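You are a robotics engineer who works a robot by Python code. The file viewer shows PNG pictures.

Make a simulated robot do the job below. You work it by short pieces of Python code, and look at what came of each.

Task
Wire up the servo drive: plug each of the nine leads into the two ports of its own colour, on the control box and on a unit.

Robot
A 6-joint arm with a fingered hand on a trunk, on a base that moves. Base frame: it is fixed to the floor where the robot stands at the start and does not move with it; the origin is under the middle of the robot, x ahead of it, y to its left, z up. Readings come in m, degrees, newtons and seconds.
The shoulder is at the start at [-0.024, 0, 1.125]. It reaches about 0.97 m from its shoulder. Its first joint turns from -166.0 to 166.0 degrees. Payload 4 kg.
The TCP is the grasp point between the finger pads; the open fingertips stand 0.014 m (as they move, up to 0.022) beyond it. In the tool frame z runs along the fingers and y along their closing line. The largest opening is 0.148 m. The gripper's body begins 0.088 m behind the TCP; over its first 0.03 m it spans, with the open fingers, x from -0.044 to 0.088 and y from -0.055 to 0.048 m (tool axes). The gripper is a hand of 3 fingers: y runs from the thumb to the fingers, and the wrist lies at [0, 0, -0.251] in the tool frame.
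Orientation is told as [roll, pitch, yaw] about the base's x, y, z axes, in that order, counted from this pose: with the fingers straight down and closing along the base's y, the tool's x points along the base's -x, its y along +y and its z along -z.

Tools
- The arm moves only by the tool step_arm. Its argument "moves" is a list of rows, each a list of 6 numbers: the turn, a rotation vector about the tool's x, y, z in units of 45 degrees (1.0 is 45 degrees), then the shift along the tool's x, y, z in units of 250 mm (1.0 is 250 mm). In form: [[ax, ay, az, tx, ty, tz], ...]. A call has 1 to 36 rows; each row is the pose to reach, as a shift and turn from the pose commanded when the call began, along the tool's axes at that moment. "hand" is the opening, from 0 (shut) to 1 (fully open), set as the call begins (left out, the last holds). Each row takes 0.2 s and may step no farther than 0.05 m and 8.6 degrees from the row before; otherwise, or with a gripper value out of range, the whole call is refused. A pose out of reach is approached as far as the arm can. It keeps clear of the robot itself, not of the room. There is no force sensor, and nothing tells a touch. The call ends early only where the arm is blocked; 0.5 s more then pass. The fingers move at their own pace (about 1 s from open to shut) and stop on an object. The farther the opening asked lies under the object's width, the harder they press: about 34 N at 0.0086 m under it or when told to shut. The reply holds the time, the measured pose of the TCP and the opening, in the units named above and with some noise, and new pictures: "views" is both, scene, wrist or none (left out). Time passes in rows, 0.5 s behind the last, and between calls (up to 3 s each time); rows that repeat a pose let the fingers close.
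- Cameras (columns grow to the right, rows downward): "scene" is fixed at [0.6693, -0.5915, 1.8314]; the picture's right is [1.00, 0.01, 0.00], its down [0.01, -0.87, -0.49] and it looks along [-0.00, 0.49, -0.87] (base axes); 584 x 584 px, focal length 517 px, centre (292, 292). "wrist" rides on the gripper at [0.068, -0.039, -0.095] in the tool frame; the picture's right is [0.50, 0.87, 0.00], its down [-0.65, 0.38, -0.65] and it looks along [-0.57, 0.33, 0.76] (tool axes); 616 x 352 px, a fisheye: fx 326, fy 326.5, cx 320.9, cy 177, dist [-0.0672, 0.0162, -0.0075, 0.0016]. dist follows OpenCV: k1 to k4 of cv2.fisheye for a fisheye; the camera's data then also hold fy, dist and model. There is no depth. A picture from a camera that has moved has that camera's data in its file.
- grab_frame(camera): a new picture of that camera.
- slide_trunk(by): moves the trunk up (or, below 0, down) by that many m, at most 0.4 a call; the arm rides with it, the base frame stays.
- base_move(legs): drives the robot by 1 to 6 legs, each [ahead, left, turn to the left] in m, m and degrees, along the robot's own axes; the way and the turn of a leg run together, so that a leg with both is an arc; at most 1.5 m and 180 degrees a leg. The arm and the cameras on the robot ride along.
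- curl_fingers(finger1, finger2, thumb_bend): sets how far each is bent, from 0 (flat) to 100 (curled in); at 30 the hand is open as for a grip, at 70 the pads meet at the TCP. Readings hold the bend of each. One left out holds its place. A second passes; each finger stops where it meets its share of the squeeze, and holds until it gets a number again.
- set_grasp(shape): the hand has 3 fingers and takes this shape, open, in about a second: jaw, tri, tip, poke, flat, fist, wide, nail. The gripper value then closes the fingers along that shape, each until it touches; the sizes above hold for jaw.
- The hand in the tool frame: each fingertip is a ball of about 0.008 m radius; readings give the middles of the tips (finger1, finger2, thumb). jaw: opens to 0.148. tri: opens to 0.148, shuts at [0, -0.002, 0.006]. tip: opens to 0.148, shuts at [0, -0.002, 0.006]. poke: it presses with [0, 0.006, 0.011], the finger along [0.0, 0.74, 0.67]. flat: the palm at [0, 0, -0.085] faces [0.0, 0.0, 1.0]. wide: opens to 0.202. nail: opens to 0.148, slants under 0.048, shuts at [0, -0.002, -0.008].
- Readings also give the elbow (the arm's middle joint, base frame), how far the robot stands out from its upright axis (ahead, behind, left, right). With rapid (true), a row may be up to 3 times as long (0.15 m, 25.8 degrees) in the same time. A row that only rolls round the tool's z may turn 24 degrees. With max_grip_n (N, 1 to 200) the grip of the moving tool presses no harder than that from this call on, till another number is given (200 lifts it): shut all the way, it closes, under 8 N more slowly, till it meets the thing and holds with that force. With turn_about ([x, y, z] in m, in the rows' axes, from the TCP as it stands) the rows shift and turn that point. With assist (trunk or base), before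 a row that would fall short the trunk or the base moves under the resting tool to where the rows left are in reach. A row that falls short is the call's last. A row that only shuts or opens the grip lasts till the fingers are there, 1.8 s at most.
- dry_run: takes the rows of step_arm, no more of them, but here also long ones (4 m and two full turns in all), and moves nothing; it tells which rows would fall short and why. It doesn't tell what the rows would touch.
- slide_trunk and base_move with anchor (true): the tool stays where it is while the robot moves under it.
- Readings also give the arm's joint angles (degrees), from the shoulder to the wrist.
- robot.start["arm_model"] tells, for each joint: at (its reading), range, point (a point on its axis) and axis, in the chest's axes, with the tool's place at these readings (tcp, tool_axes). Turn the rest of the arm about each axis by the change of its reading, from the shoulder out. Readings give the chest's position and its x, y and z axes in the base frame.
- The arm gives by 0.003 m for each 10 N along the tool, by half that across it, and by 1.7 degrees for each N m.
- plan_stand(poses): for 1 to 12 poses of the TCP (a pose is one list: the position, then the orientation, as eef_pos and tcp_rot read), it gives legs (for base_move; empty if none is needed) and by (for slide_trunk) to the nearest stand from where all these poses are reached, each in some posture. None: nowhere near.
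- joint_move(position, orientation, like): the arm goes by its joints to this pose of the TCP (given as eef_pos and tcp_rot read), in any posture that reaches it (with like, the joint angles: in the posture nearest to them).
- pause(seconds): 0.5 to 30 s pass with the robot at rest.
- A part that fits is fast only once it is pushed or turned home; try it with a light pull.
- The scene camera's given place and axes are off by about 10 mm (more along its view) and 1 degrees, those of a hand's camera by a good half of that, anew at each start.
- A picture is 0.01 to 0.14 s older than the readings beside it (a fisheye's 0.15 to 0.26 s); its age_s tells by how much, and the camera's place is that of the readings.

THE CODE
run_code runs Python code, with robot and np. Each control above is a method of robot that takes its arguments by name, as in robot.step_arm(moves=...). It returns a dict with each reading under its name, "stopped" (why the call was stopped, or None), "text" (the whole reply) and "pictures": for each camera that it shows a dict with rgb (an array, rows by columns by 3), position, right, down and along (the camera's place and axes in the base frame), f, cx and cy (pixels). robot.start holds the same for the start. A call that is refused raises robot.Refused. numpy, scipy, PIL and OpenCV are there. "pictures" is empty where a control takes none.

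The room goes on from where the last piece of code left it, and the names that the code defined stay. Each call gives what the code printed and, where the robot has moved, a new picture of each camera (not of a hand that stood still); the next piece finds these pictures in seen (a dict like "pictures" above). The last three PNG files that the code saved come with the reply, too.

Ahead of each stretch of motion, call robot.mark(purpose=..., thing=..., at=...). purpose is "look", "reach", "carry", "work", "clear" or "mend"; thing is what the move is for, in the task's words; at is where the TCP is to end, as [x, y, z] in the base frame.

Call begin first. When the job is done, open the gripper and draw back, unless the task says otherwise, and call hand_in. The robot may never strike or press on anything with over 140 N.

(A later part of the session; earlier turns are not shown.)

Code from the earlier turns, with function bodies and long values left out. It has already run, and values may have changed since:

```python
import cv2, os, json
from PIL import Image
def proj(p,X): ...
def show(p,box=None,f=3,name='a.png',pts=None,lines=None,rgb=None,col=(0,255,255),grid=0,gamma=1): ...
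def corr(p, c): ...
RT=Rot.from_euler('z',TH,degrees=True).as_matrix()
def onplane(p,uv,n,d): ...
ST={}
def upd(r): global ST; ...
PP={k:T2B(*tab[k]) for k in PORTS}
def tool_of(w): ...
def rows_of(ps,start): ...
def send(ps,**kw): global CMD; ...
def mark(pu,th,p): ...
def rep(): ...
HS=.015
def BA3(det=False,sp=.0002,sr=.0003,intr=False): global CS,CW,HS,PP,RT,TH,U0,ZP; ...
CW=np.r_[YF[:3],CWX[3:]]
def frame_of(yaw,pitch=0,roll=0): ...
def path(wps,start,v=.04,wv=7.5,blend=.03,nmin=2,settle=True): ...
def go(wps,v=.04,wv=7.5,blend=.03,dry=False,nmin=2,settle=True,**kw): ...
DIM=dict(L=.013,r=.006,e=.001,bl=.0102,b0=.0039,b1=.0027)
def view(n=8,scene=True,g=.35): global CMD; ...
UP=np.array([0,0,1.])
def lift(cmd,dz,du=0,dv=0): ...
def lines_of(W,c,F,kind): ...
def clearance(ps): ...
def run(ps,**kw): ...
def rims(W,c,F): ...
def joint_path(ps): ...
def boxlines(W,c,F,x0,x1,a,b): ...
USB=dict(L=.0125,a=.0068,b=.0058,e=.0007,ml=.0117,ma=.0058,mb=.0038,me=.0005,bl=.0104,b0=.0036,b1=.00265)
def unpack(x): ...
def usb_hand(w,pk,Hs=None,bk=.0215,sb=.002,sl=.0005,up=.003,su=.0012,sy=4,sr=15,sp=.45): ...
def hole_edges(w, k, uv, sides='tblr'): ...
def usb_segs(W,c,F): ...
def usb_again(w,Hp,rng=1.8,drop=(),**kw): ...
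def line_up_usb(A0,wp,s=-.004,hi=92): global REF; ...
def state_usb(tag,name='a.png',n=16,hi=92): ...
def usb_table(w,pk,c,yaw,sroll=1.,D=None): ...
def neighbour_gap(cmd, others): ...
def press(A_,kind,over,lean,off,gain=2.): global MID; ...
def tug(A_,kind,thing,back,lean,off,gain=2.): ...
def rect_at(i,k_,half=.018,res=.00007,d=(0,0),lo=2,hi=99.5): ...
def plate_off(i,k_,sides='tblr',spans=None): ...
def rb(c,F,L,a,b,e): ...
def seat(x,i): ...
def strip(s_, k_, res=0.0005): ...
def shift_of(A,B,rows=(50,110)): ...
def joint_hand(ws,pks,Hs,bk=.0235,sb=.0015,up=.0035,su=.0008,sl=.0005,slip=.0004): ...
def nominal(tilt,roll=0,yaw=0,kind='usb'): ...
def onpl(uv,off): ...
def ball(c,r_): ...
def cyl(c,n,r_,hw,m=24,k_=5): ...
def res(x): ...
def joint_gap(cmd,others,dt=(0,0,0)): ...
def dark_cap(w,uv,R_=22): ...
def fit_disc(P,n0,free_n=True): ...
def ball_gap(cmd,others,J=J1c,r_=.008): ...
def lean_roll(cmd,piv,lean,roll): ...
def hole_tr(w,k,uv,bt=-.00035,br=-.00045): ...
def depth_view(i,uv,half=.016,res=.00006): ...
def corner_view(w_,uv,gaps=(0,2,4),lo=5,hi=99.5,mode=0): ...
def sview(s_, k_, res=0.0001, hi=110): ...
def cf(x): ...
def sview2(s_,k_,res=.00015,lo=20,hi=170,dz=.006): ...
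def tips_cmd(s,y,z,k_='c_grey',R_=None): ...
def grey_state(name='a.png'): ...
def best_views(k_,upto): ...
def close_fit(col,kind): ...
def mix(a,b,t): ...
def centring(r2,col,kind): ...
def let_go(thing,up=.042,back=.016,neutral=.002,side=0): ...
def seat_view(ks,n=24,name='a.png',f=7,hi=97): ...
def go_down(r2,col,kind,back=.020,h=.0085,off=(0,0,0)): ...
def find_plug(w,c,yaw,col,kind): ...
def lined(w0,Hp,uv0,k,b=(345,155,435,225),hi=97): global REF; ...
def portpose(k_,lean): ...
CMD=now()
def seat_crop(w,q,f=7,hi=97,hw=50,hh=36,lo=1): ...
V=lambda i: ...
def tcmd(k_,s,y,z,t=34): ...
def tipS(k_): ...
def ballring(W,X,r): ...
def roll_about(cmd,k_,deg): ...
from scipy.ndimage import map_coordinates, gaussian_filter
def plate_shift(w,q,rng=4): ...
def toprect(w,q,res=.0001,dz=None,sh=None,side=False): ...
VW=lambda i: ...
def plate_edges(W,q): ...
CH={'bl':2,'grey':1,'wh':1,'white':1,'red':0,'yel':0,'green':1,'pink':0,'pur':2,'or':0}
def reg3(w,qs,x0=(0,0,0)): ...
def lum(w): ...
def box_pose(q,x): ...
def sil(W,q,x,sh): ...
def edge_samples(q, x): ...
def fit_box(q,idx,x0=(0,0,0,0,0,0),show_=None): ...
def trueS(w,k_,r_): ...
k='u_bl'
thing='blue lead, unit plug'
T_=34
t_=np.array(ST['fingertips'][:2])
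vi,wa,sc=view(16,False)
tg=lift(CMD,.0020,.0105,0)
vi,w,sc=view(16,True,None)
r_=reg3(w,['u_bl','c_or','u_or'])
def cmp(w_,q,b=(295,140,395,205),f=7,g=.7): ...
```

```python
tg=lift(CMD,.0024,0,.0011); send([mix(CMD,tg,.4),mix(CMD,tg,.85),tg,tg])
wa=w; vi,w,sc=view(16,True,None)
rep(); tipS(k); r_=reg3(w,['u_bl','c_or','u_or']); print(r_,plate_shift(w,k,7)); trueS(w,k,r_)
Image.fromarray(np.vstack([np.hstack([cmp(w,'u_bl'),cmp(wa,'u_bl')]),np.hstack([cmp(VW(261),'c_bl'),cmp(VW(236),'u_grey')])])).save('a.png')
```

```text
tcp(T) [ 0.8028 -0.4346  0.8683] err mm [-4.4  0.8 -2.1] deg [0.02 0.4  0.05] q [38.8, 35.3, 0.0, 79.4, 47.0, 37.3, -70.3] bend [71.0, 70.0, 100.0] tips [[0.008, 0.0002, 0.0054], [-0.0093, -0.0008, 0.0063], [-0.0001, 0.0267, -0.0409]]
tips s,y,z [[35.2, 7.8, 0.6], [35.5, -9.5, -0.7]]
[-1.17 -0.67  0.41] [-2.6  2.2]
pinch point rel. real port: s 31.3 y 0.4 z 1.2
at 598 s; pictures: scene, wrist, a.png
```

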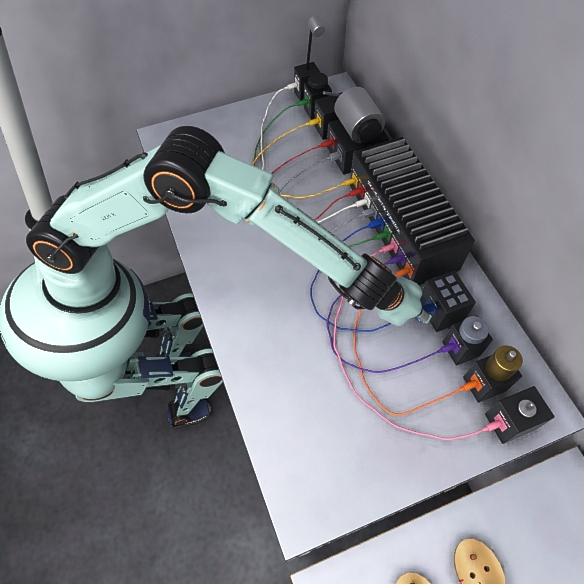

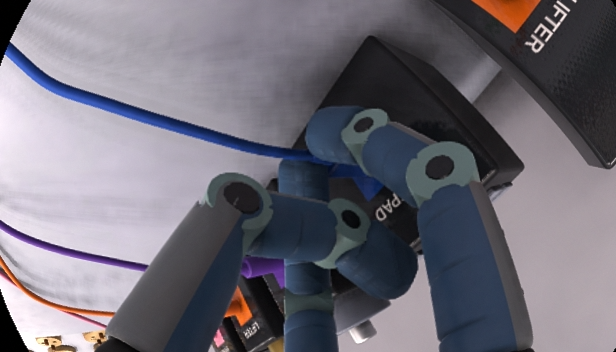

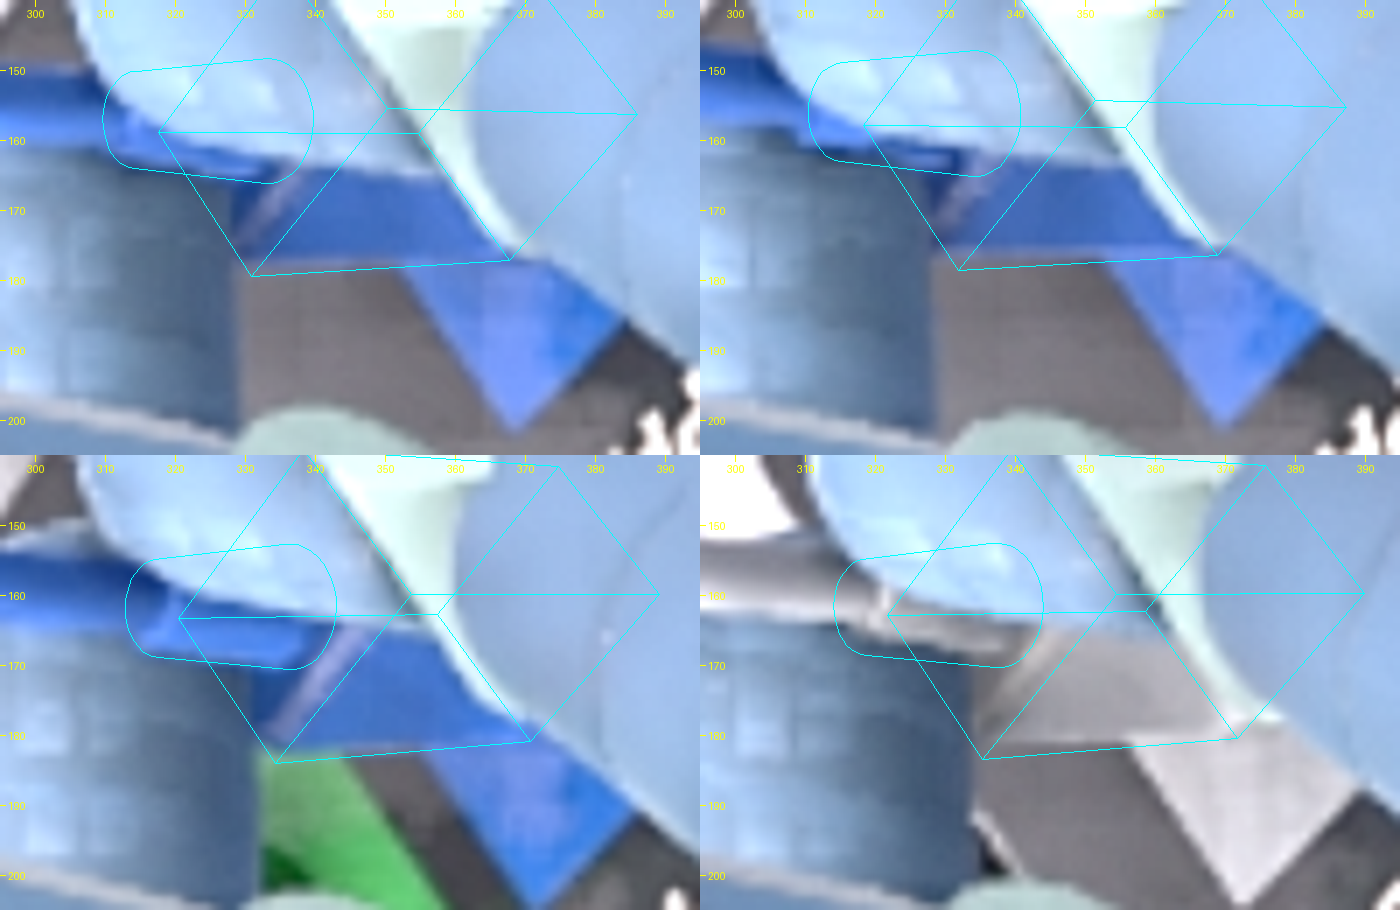

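```python
tg=lift(CMD,.0015,.0006,.0002); send([mix(CMD,tg,.6),tg,tg])
wa=w; vi,w,sc=view(16,True,None)
rep(); tipS(k); r_=reg3(w,['u_bl','c_or','u_or']); print(r_,plate_shift(w,k,7)); trueS(w,k,r_)
Image.fromarray(np.vstack([np.hstack([cmp(w,'u_bl'),cmp(wa,'u_bl')]),np.hstack([cmp(VW(261),'c_bl'),cmp(VW(267),'c_grey')])])).save('a.png')
```

```text
tcp(T) [ 0.803  -0.4349  0.8699] err mm [-4.8  0.3 -2. ] deg [ 0.07  0.43 -0.  ] q [38.8, 35.3, 0.0, 79.1, 46.5, 37.6, -69.8] bend [71.0, 70.0, 100.0] tips [[0.008, 0.0002, 0.0054], [-0.0093, -0.0008, 0.0063], [-0.0001, 0.0267, -0.0409]]
tips s,y,z [[34.9, 7.5, 2.1], [35.2, -9.8, 0.8]]
[-1.12 -1.    0.58] [-2.8  2.8]
pinch point rel. real port: s 31.1 y 0.5 z 2.6
at 598 s; pictures: scene, wrist, a.png
```

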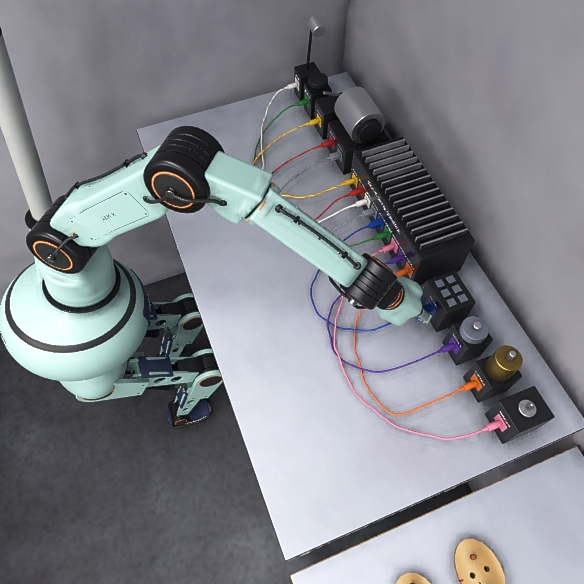

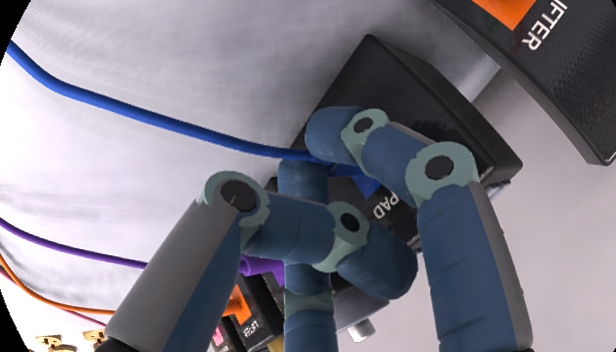

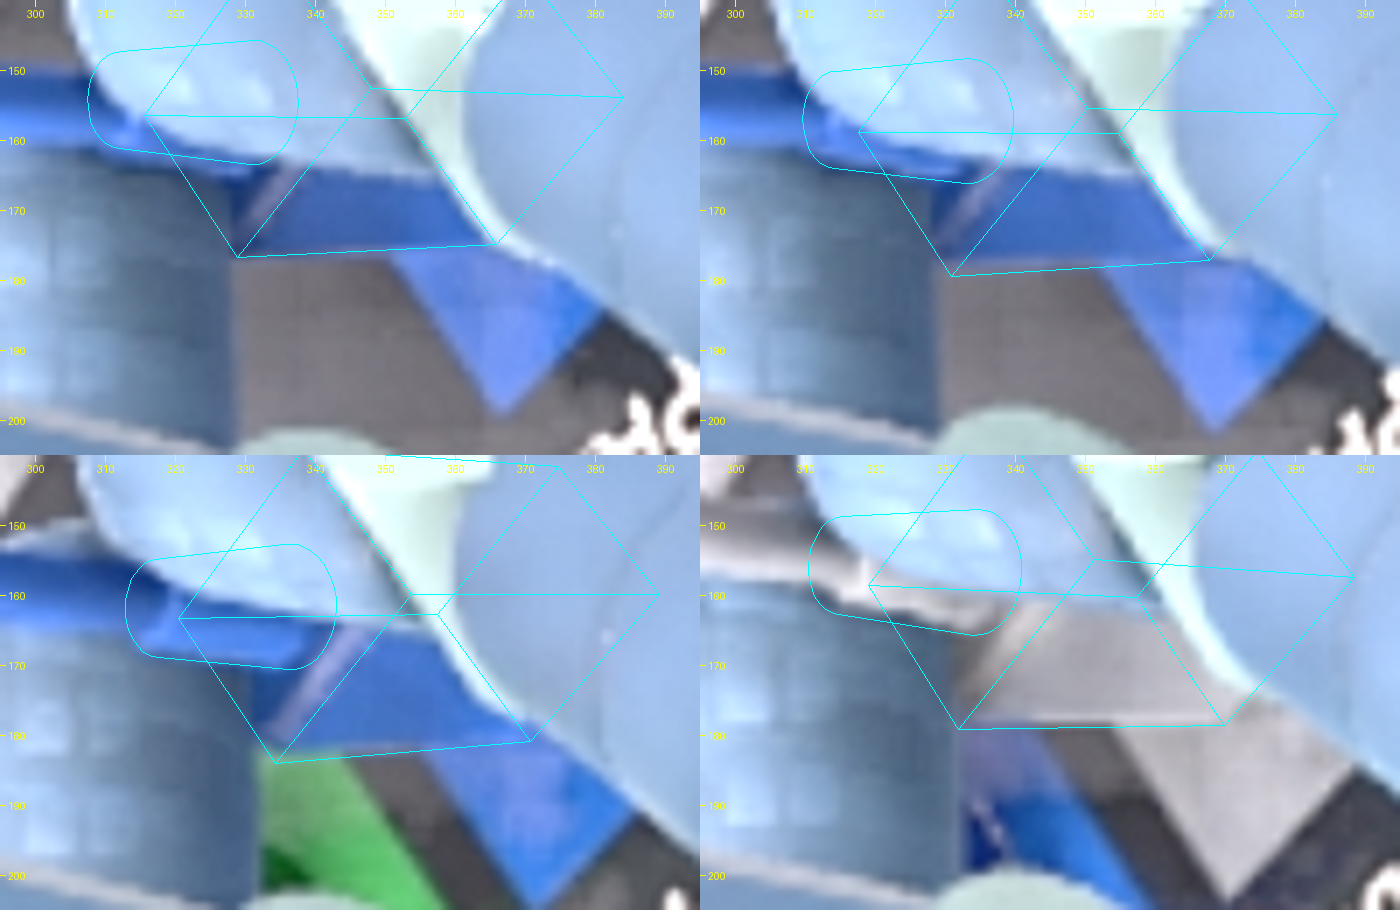

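```python
t1=lift(CMD,-.0003,.0016,0); send([t1,t1])
vi,wa,sc=view(12,False,None); trueS(wa,k,reg3(wa,['u_bl','c_or','u_or']))
tg=lift(CMD,-.0028,-.0104,0); mark('work',thing,tg[0])
go([tg],v=.005,nmin=4)
vi,w,sc=view(16,True,None)
rep(); tipS(k); r_=reg3(w,['u_bl','c_or','u_or']); print(r_,plate_shift(w,k,7)); trueS(w,k,r_)
Image.fromarray(np.vstack([np.hstack([cmp(wa,'u_bl'),cmp(w,'u_bl')]),np.hstack([cmp(VW(262),'c_bl'),cmp(VW(268),'c_grey')])])).save('a.png')
```

```text
pinch point rel. real port: s 30.2 y 0.7 z 3.0
tcp(T) [ 0.7972 -0.4346  0.8686] err mm [-1.8  0.6 -0.2] deg [-0.06  0.14  0.03] q [39.2, 34.6, 0.0, 81.1, 48.4, 36.9, -72.2] bend [69.0, 67.0, 100.0] tips [[0.0076, 0.0063, 0.0065], [-0.0115, 0.006, 0.0071], [0.0001, 0.0278, -0.0413]]
tips s,y,z [[35.1, 7.4, 3.3], [35.0, -11.7, 2.7]]
[-1.56 -1.19  0.44] [-3.4  3. ]
pinch point rel. real port: s 36.5 y 1.0 z 1.5
at 601 s; pictures: scene, wrist, a.png
```

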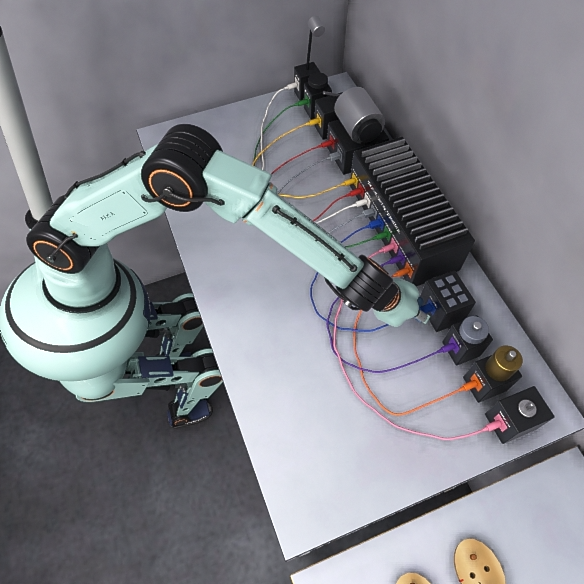

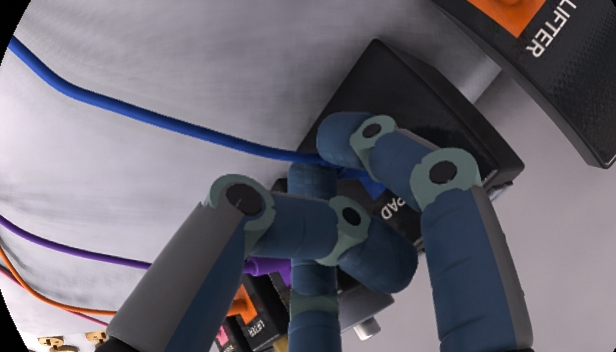

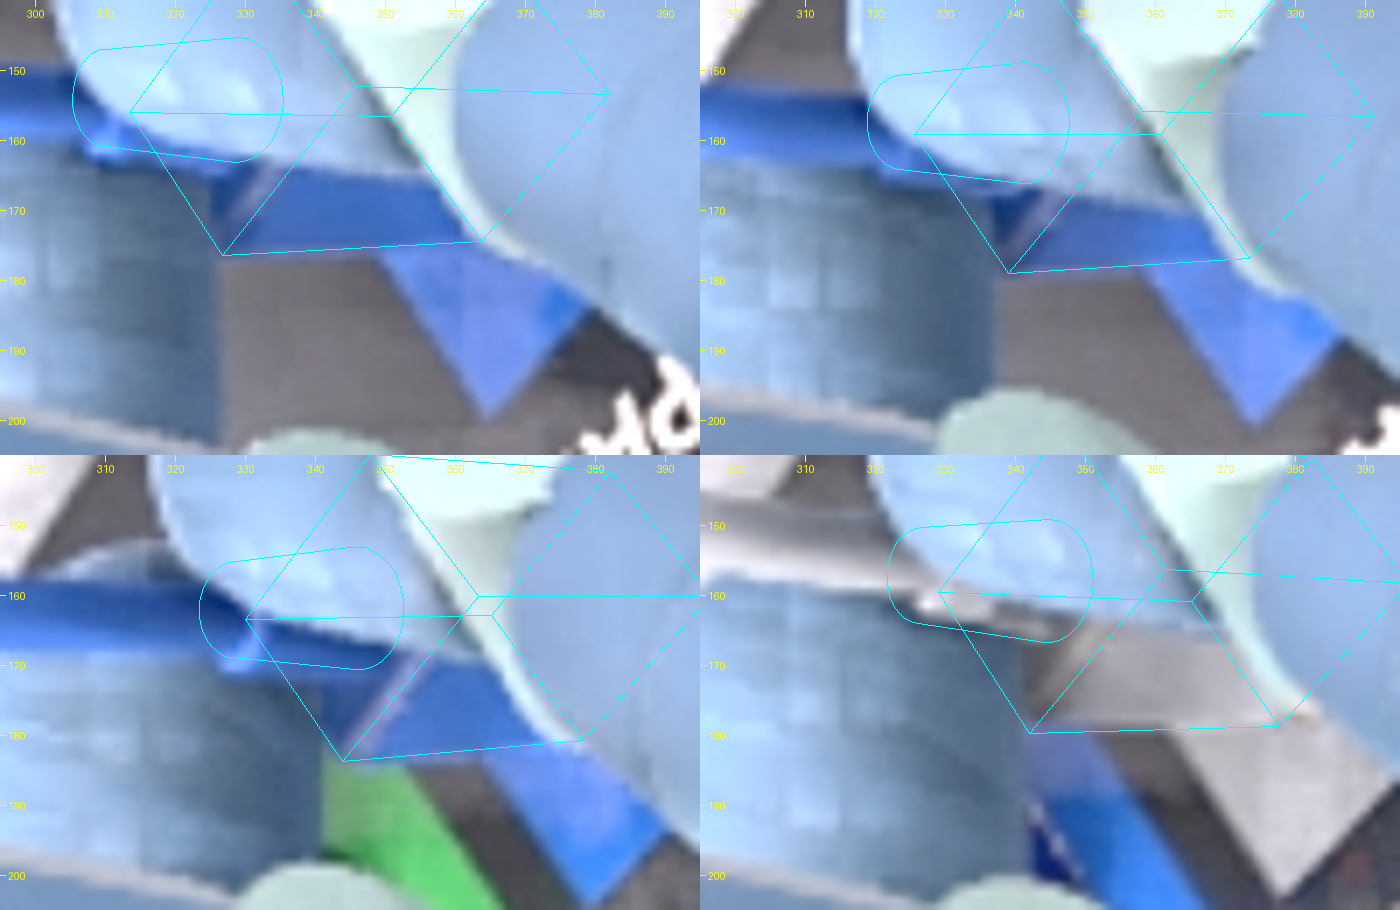

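```python
tg=lift(CMD,.048,-.008)
mark('clear',thing,tg[0])
upd(robot.curl_fingers(finger1=64,finger2=64))
go([lift(CMD,.012,-.001),tg],v=.016,nmin=4,blend=.008)
vi,w,sc=view(24); rep()
Image.fromarray(seat_crop(w,'u_bl')).save('a.png')
ims=[np.hstack([toprect(w_,q,sh=plate_shift(w_,q,7)),toprect(w_,q,side=True,sh=plate_shift(w_,q,7))]) for w_,q in((VW(270),'u_bl'),(w,'u_bl'),(VW(263),'c_bl'),(VW(269),'c_bl'))]; Image.fromarray(np.vstack(ims)).save('b.png')
```

```text
tcp(T) [ 0.7891 -0.4354  0.9167] err mm [-1.2 -0.1 -0.1] deg [-0.05  0.03  0.03] q [40.4, 30.3, 0.0, 80.5, 44.6, 41.0, -67.9] bend [64.0, 64.0, 100.0] tips [[0.0173, 0.0097, 0.0061], [-0.017, 0.0089, 0.0054], [0.0, 0.0278, -0.0384]]
at 604 s; pictures: scene, wrist, a.png, b.png
```

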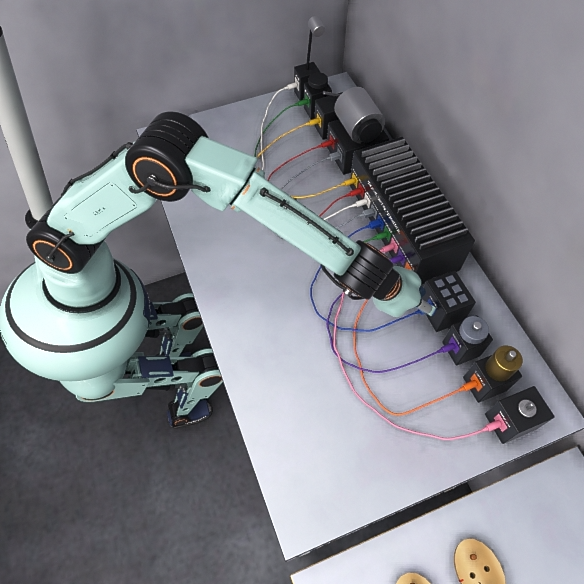

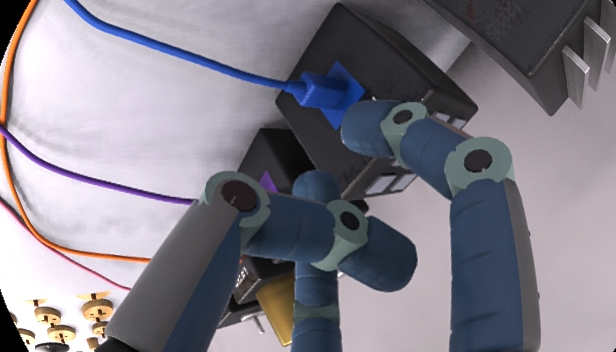

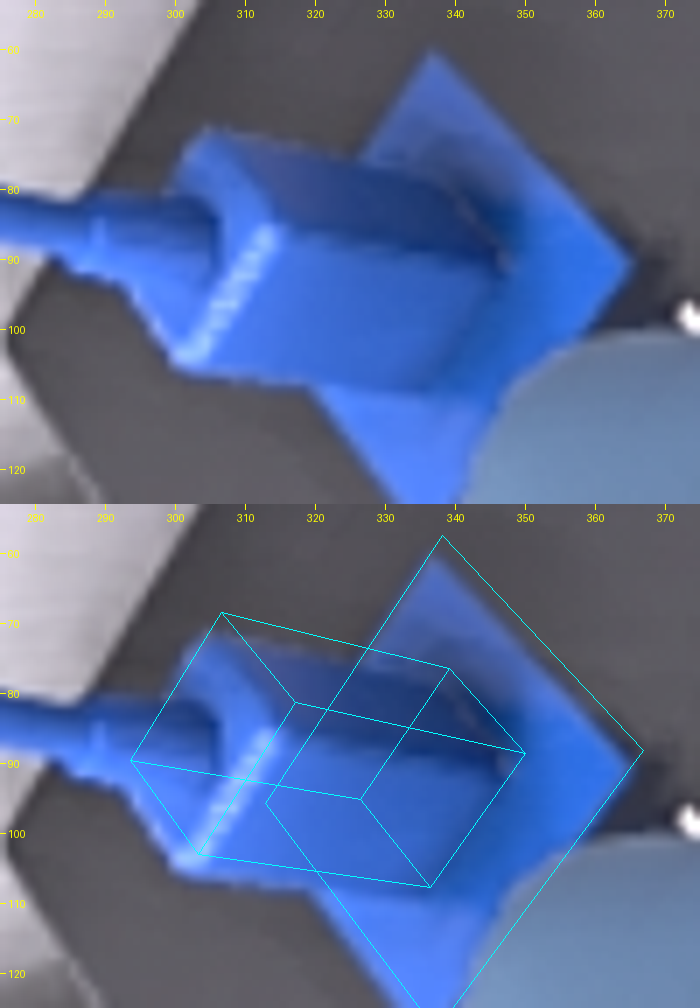

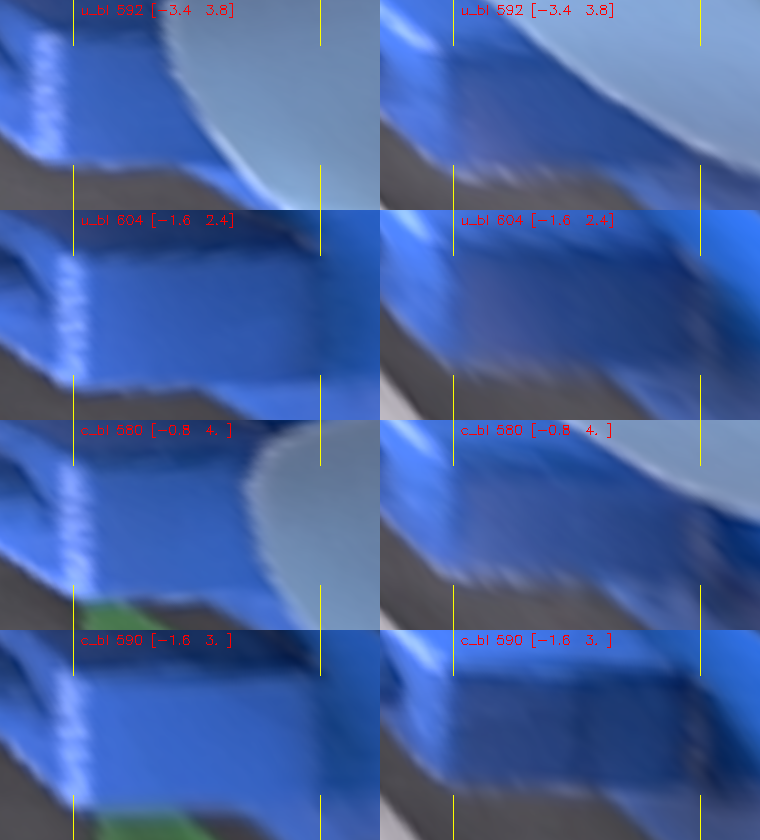

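```python
def plate_shift2(w,q,rng=6):
    W=corr(w,CW); X,N=plate_edges(W,q); P=proj(W,X); im=gaussian_filter(w['f32'][...,CH[q[2:]]].astype(float),.5); ok=(P[:,0]>7)&(P[:,0]<608)&(P[:,1]>7)&(P[:,1]<344); P=P[ok];N=N[ok]
    f=lambda Q:map_coordinates(im,[Q[...,1]-.5,Q[...,0]-.5],order=1,mode='nearest'); g=np.arange(-rng,rng+.01,.2); S_=np.stack(np.meshgrid(g,g),-1).reshape(-1,1,2); Q=P[None]+S_
    s_=np.sqrt(np.clip(f(Q-.6*N)-f(Q+.6*N),0,None)+3).sum(1); return S_[s_.argmax(),0]
def rcrop(w_,q,f=5,hw=44,hh=28):
    W=corr(w_,CW); sh=plate_shift2(w_,q); c_=proj(W,PP[q]-RT[:,0]*.012)[0]; x0=int(np.clip(c_[0]-hw,0,616-2*hw)); y0=int(np.clip(c_[1]-hh,0,352-2*hh)); b=(x0,y0,x0+2*hw,y0+2*hh)
    L_=[l+sh for l in lines_of(W,PP[q]-RT[:,0]*DIM['L'],frame_of(0),'barrel')[:2]+[proj(W,np.array([PP[q]+HS*(a*RT[:,1]+b_*UP) for a,b_ in((1,1),(1,-1),(-1,-1),(-1,1),(1,1))]))]]
    a=w_['f32'][b[1]:b[3],b[0]:b[2]]; g_=(np.clip(w_['f32']/np.percentile(a.max(2),97),0,1)**.8*255).astype(np.uint8)
    im=np.ascontiguousarray(np.array(show(w_,b,f,None,rgb=g_,lines=L_))); cv2.putText(im,'%s %.0f'%(q,w_['st']['clock']),(30,2*hh*f-8),0,.55,(255,255,255),2); return im
L_=[(269,'c_wh'),(266,'c_wh'),(266,'c_red'),(256,'c_red'),(263,'c_green'),(256,'c_green'),(216,'c_pink'),(258,'c_pur'),(258,'c_or'),(238,'u_red'),(231,'u_yel'),(256,'c_yel')]
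ims=[rcrop(VW(i),q) for i,q in L_]
Image.fromarray(np.vstack([np.hstack(ims[j:j+3]) for j in range(0,12,3)])).save('a.png')
```

```text
at 604 s; pictures: a.png
```

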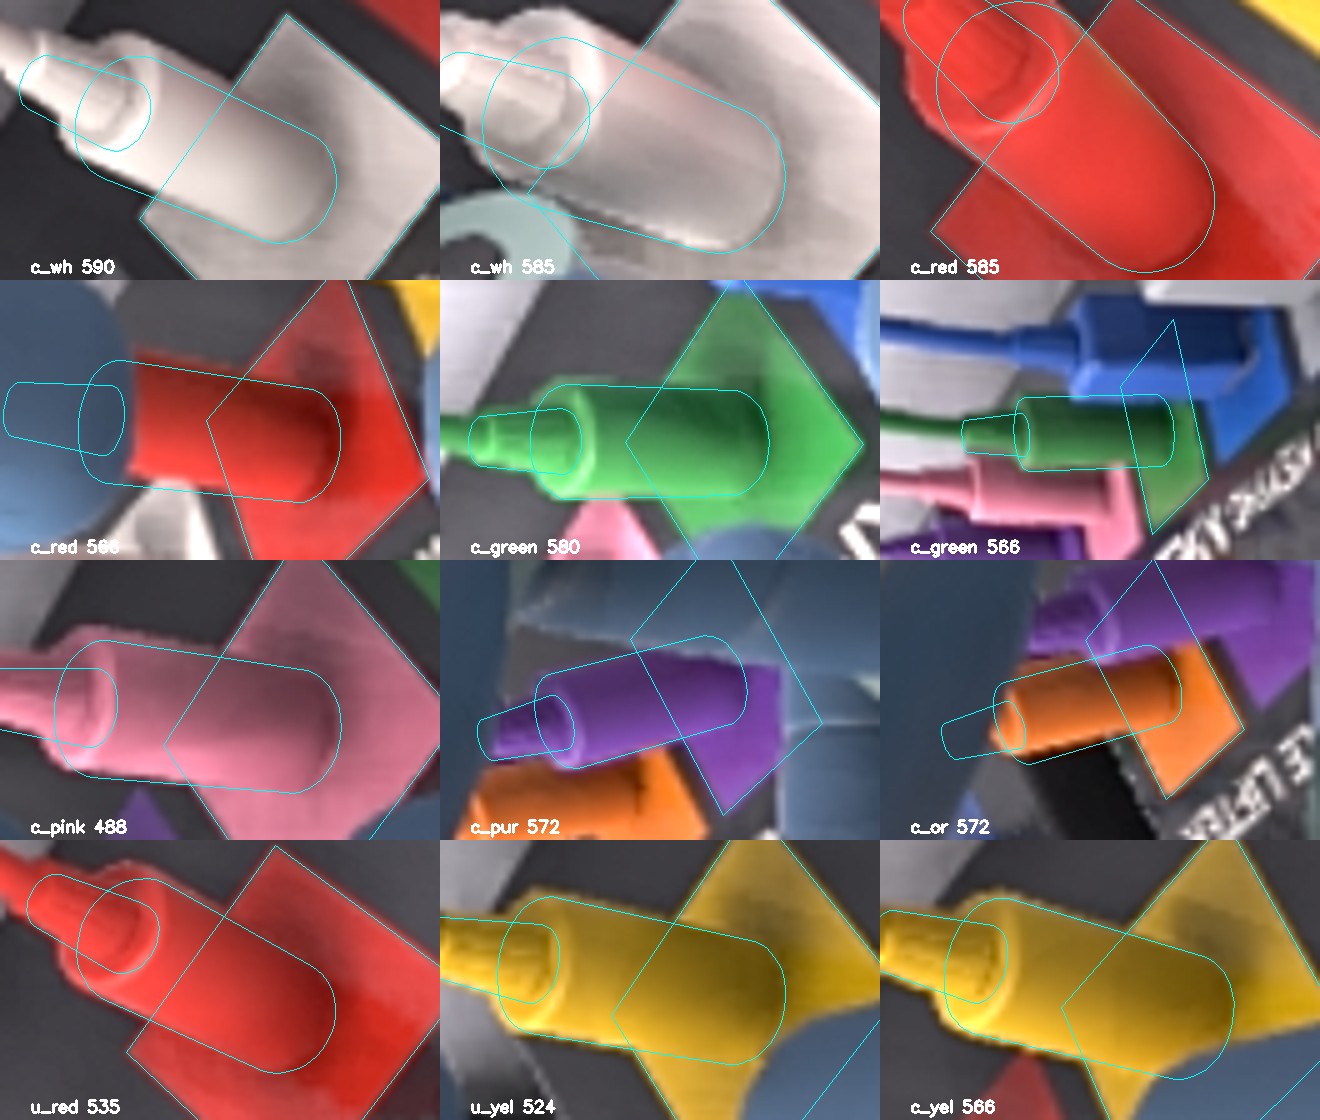

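```python
def rinfo(i,q):
    w_=VW(i); sh=plate_shift2(w_,q); W=corr(w_,CW); Xh=onplane(W,proj(W,PP[q])+sh,RT[:,0],U0)[0]; p,R=tool_of(w_); t=np.array(w_['st']['fingertips'][:2]).mean(0)
    print(i,q,w_['st']['clock'],'flush c rel tips',(((Xh-RT[:,0]*DIM['L'])-(p+R@t))@RT*1000).round(1),'tips',(t*1000).round(1))
L_=[(102,'u_or'),(103,'u_or'),(104,'u_or'),(110,'c_or'),(111,'c_or'),(112,'c_or'),(197,'u_pink'),(198,'u_pink'),(199,'u_pink'),(200,'u_pink'),(213,'c_pink'),(214,'c_pink'),(215,'c_pink'),(228,'u_yel'),(229,'u_yel'),(230,'u_yel'),(138,'u_pur'),(139,'u_pur'),(140,'u_pur')]
for i,q in L_: rinfo(i,q)
L_=[(103,'u_or'),(104,'u_or'),(111,'c_or'),(112,'c_or'),(198,'u_pink'),(199,'u_pink'),(200,'u_pink'),(201,'u_pink'),(214,'c_pink'),(215,'c_pink'),(229,'u_yel'),(230,'u_yel')]
ims=[rcrop(VW(i),q,f=6,hw=34,hh=26) for i,q in L_]
Image.fromarray(np.vstack([np.hstack(ims[j:j+4]) for j in range(0,12,4)])).save('a.png')
```

```text
102 u_or 220.6 flush c rel tips [27.9 -1.5 -4.6] tips [  0.8   0.3 -15.2]
103 u_or 222.9 flush c rel tips [19.8 -1.1 -5.6] tips [  0.6  -3.4 -16.8]
104 u_or 224.4 flush c rel tips [22.  -1.5 -4.6] tips [ -0.6   0.4 -13.6]
110 c_or 239.0 flush c rel tips [29.5 -1.  -3.8] tips [  2.2  -0.2 -12.8]
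111 c_or 240.8 flush c rel tips [23.6 -2.1 -5.2] tips [  2.2  -4.1 -14.8]
112 c_or 242.1 flush c rel tips [23.6 -2.7 -5.4] tips [  2.1   0.2 -13.2]
197 u_pink 448.2 flush c rel tips [28.6  2.3 -3.3] tips [  2.1  -1.2 -14.1]
198 u_pink 450.4 flush c rel tips [21.7  0.1 -2.9] tips [  2.8  -6.6 -16.4]
199 u_pink 451.9 flush c rel tips [23.3 -2.6 -4.3] tips [  2.   -0.1 -13.7]
200 u_pink 452.8 flush c rel tips [23.1 -0.7 -2.7] tips [  1.4   0.8 -12.7]
213 c_pink 483.4 flush c rel tips [28.5  0.6 -3.8] tips [  0.6  -0.6 -11.4]
214 c_pink 485.4 flush c rel tips [21.3  1.1 -5.2] tips [ -0.1  -4.5 -14.4]
215 c_pink 486.7 flush c rel tips [21.9 -0.1 -3.5] tips [  0.6   0.8 -11. ]
228 u_yel 518.4 flush c rel tips [29.4  0.8 -4.1] tips [  0.6   1.1 -16.2]
229 u_yel 520.7 flush c rel tips [19.3  1.4 -3.3] tips [  0.6  -2.6 -17.8]
230 u_yel 522.0 flush c rel tips [21.1  4.2 -3.2] tips [  0.5   1.8 -15.1]
138 u_pur 303.8 flush c rel tips [30.9 -1.  -3.2] tips [  0.6  -0.1 -15. ]
139 u_pur 306.0 flush c rel tips [21.6  1.4 -3.7] tips [  0.2  -3.8 -17.4]
140 u_pur 307.3 flush c rel tips [21.  -0.7 -4.4] tips [ -0.4   1.  -14.2]
at 604 s; pictures: a.png
```

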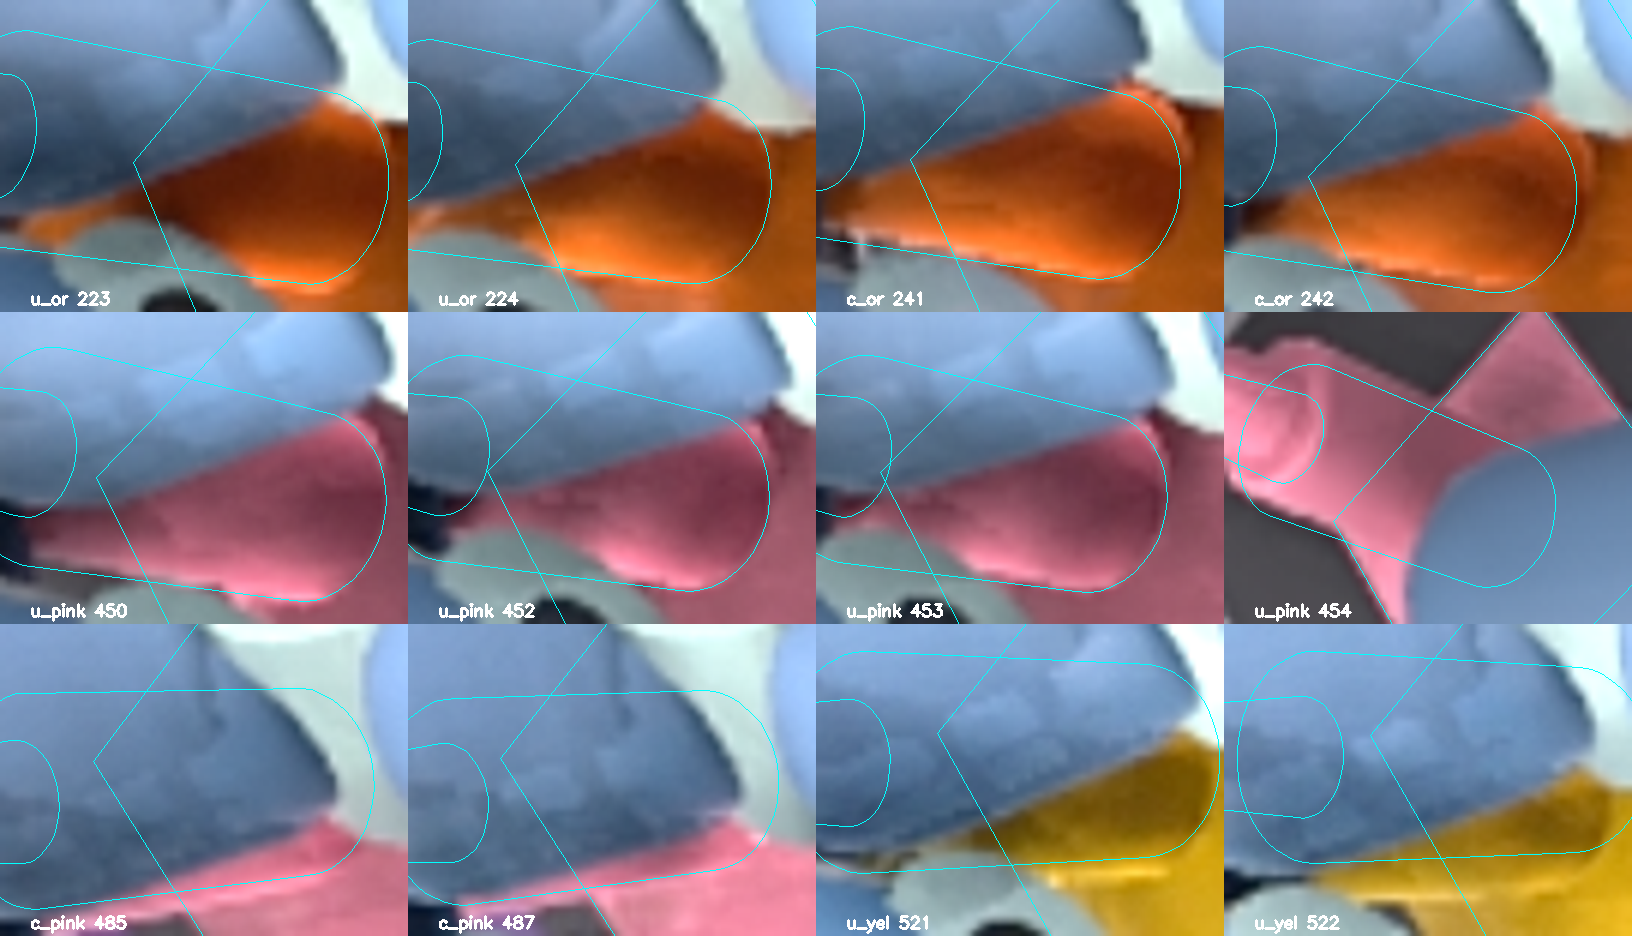

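```python
for q in('u_or','u_pink'):
    hv=tcmd(q,.045,0,.032,34); ps=path([lift(mix(CMD,hv,.5),.01,-.006),hv],CMD,.045,7.5,.04); clearance(ps)
    o=joint_path(ps+[tcmd(q,.039,0,-.003),tcmd(q,.028,0,0)]); print(q,o[-3:].round(0).tolist())
    print(robot.dry_run(moves=rows_of(ps+[tcmd(q,.039,0,-.003),tcmd(q,.028,0,0)],CMD))['text'][:200])
```

```text
clear: box 0.036 table 0.082 wall 0.769 rows 8
min |j5| 42 max step [ 3.  7. 14.  2.  6.  6.] range [ 41.  32.  12.  36.  42. -68.] [ 52.  71.  78.  44.  68. -55.] err 1.4
u_or [[52.0, 62.0, 26.0, 38.0, 66.0, -59.0, 0.0], [51.0, 64.0, 26.0, 38.0, 63.0, -61.0, 0.0], [50.0, 71.0, 12.0, 36.0, 68.0, -55.0, 1.0]]
every row is in reach
fingertips at the last pose, as now bent (base frame): [[0.984, -0.244, 0.866], [0.996, -0.276, 0.866], [0.981, -0.264, 0.913]]
clear: box 0.036 table 0.082 wall 0.769 rows 10
min |j5| 42 max step [ 3. 13. 24.  2.  8.  6.] range [ 41.  32.  12.  37.  42. -68.] [ 55.  73.  78.  44.  71. -56.] err 52.8
u_pink [[55.0, 70.0, 12.0, 38.0, 67.0, -59.0, 48.0], [54.0, 73.0, 12.0, 39.0, 64.0, -60.0, 47.0], [54.0, 72.0, 12.0, 38.0, 63.0, -59.0, 53.0]]
would fall short: row 6, 7, 8, 9, 10, 11, 12 (row 6: the arm is stretched; short by 0.022 m and 0.0 degrees; no clear posture reaches the last pose from here; it does with the base 0.0 m ahead and -0.
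at 604 s; pictures: scene, wrist
```

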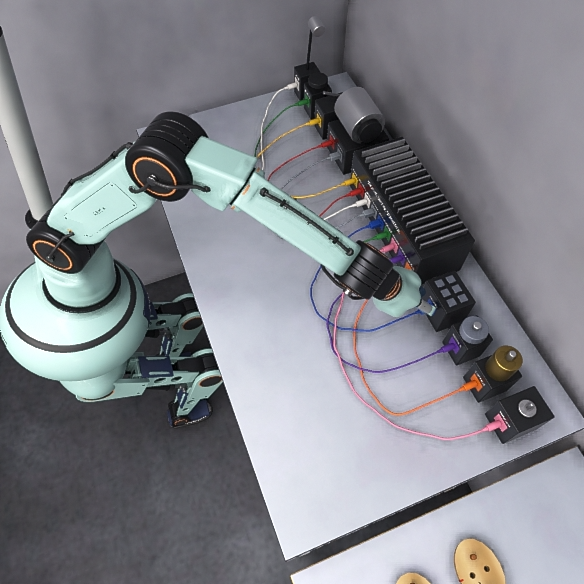

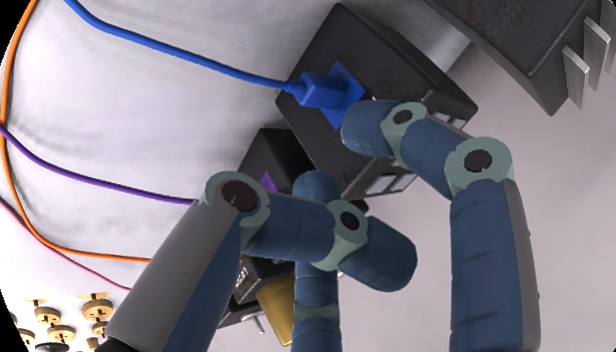

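```python
k='c_or'; thing='orange lead, control box plug'; T_=34
hv=tcmd(k,.045,-.0008,.040,T_)
ps=path([hv],CMD,.04,7.5,.02); clearance(ps); joint_path(ps+[tcmd(k,.039,0,-.003),tcmd(k,.028,0,0)])
mark('reach',thing,tcmd(k,.039,0,-.003)[0]); run(ps)
vi,w,sc=view(24); rep(); print(reg3(w,['c_or','c_pur','u_bl']))
Image.fromarray(np.hstack([rcrop(w,q,f=8) for q in('c_or','c_pur')])).save('a.png'); iv0=vi
```

```text
clear: box 0.036 table 0.090 wall 0.658 rows 7
min |j5| 27 max step [3. 4. 4. 6. 4. 7.] range [ 30.  22.  82.  45.  27. -73.] [ 40.  30.  96.  54.  40. -66.] err 0.0
tcp(T) [ 0.7909 -0.3365  0.9077] err mm [ 0.4 -0.4  0.7] deg [ 0.11 -0.12  0.01] q [31.7, 22.4, 0.0, 94.9, 47.7, 30.8, -66.7] bend [64.0, 64.0, 100.0] tips [[0.0173, 0.0097, 0.0061], [-0.017, 0.0089, 0.0054], [0.0, 0.0278, -0.0384]]
[-0.77 -1.12 -0.29]
at 605 s; pictures: scene, wrist, a.png
```

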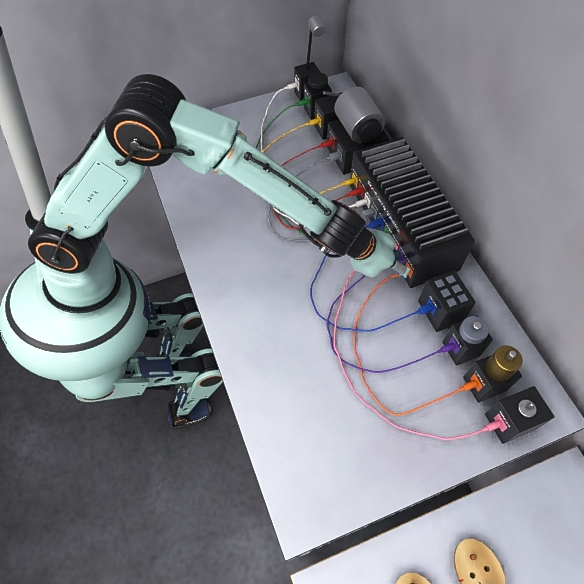

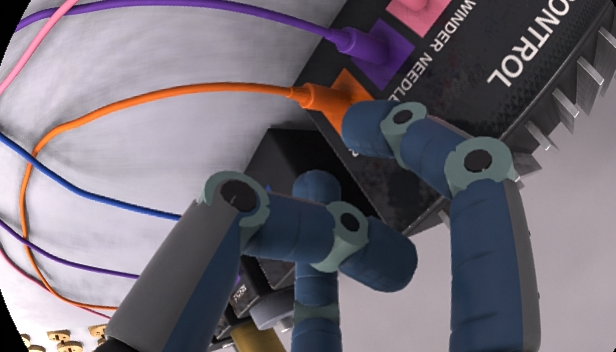

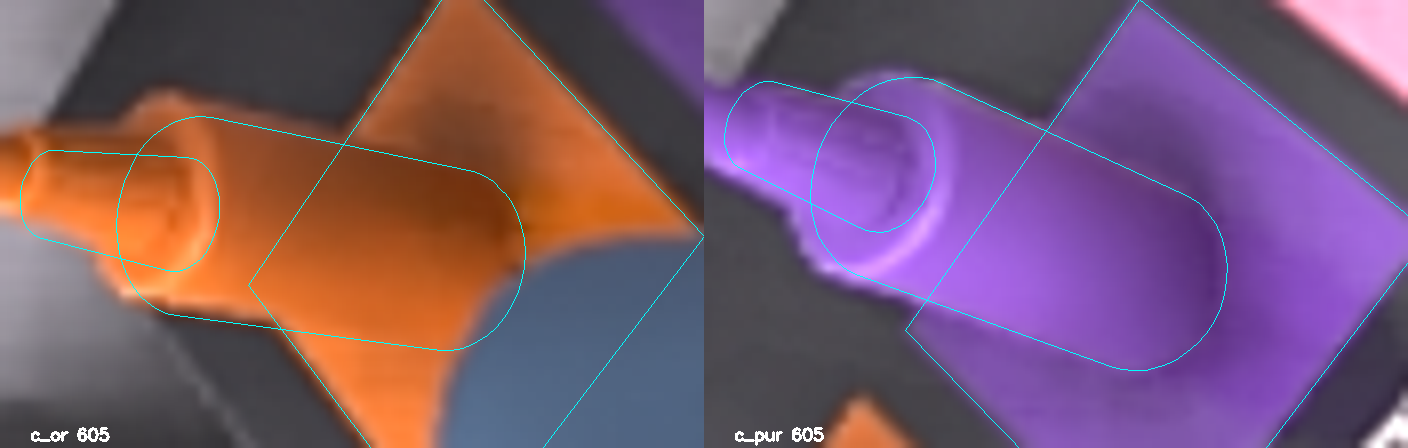

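```python
tg=tcmd(k,.0400,-.0006,-.0036,T_)
go([lift(tg,.012,-.001),tg],v=.014,nmin=4,blend=.008)
vi,w,sc=view(20); rep(); r_=reg3(w,['c_or','c_pur','c_pink']); print(r_,plate_shift2(w,k,7)); trueS(w,k,r_)
def cmpr(w_,q,b=(295,135,405,210),f=7,g=.7,sh=None):
    W=corr(w_,CW); sh=plate_shift2(w_,q,7) if sh is None else sh; c=PP[q]-RT[:,0]*DIM['L']; Ls=[l+sh for l in lines_of(W,c,frame_of(0),'barrel')[:2]+rims(W,c,frame_of(0))+[proj(W,np.array([PP[q]+HS*(a*RT[:,1]+b_*UP) for a,b_ in((1,1),(1,-1),(-1,-1),(-1,1),(1,1))]))]]
    a=w_['f32'][b[1]:b[3],b[0]:b[2]]; rgb=(np.clip(w_['f32']/np.percentile(a.max(2),95),0,1)**g*255).astype(np.uint8); return np.array(show(w_,b,f,None,rgb=rgb,lines=Ls,grid=10))
Image.fromarray(cmpr(w,k,f=10)).save('a.png'); w_a=w
```

```text
tcp(T) [ 0.7941 -0.3361  0.8622] err mm [-0.8 -0.3 -0.5] deg [ 0.17 -0.07  0.1 ] q [30.9, 26.5, 0.0, 96.1, 54.8, 27.0, -74.5] bend [64.0, 64.0, 99.0] tips [[0.0173, 0.0097, 0.0061], [-0.017, 0.0089, 0.0054], [0.0, 0.0278, -0.0384]]
[ 0.12 -1.12 -0.65] [-1.8  0.4]
pinch point rel. real port: s 40.5 y 0.4 z -3.2
at 607 s; pictures: scene, wrist, a.png
```

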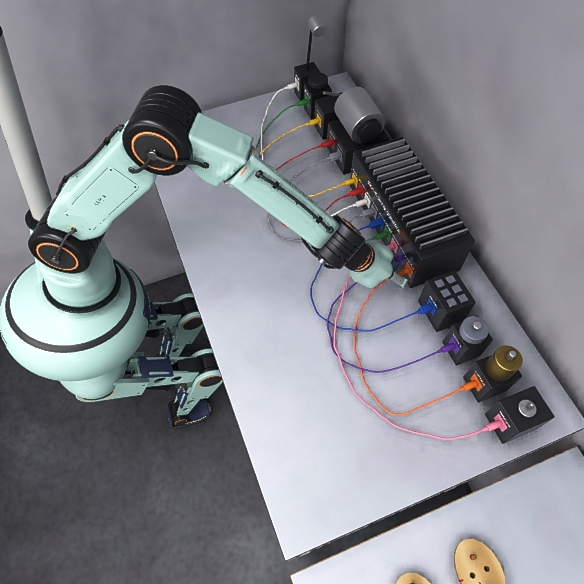

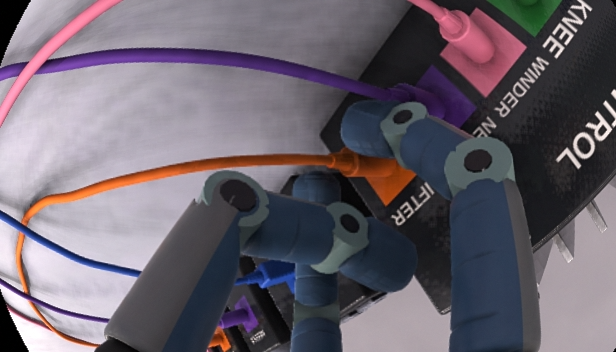

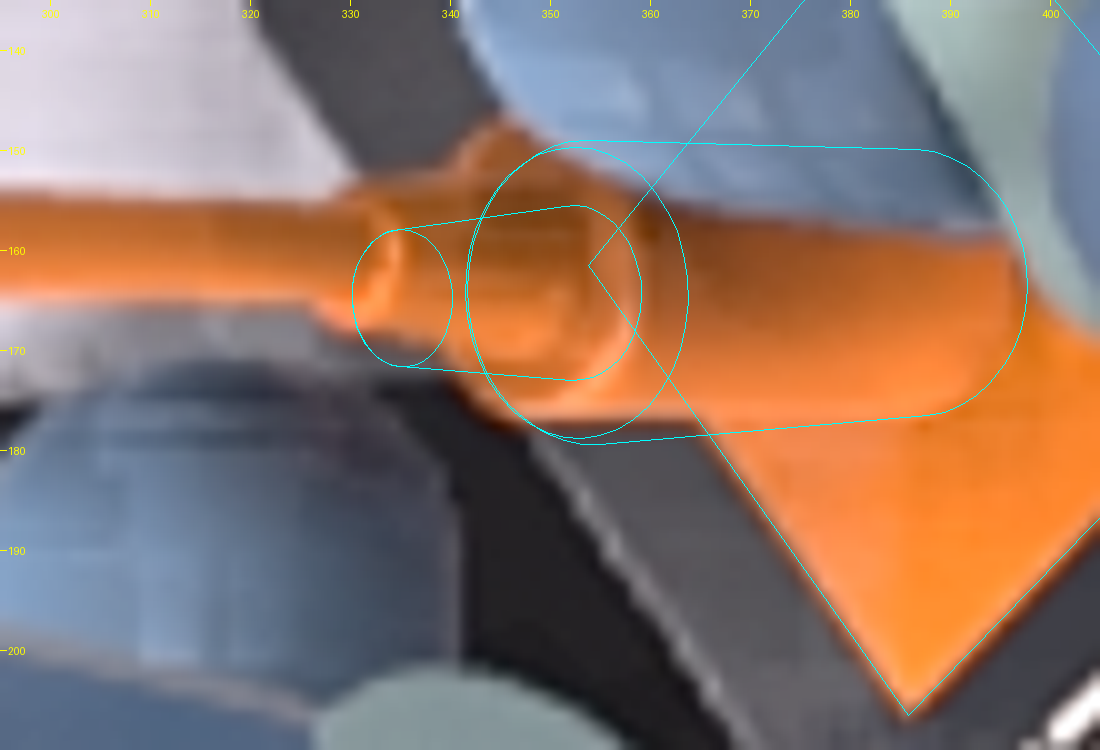

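```python
upd(robot.curl_fingers(finger1=71,finger2=71)); print(ST['bend'],ST['fingertips'][:2])
vi,w_b,sc=view(16,False); trueS(w_b,k,reg3(w_b,['c_or','c_pur','c_pink']))
tg=lift(CMD,0,-.004,0); mark('work',thing,tg[0]); go([tg],v=.003,nmin=4)
vi,w,sc=view(16,True,None); rep(); tipS(k); trueS(w,k,reg3(w,['c_or','c_pur','c_pink']))
Image.fromarray(np.vstack([np.hstack([cmpr(w_a,k),cmpr(w_b,k)]),np.hstack([cmpr(w,k),cmpr(w,k)*0])])).save('a.png')
```

```text
[70.0, 70.0, 100.0] [[0.0074, 0.0029, 0.0058], [-0.0079, 0.0034, 0.0061]]
pinch point rel. real port: s 39.3 y 0.3 z -3.7
tcp(T) [ 0.7928 -0.3362  0.8631] err mm [ 2.  -0.2  0.4] deg [ 0.08 -0.11  0.02] q [31.0, 26.3, 0.0, 96.4, 55.2, 27.0, -74.9] bend [69.0, 69.0, 100.0] tips [[0.0078, 0.0051, 0.0056], [-0.008, 0.0049, 0.007], [0.0004, 0.0273, -0.0414]]
tips s,y,z [[40.9, 6.7, -1.9], [40.3, -9.1, -3.3]]
pinch point rel. real port: s 41.3 y 0.5 z -3.6
at 609 s; pictures: scene, wrist, a.png
```

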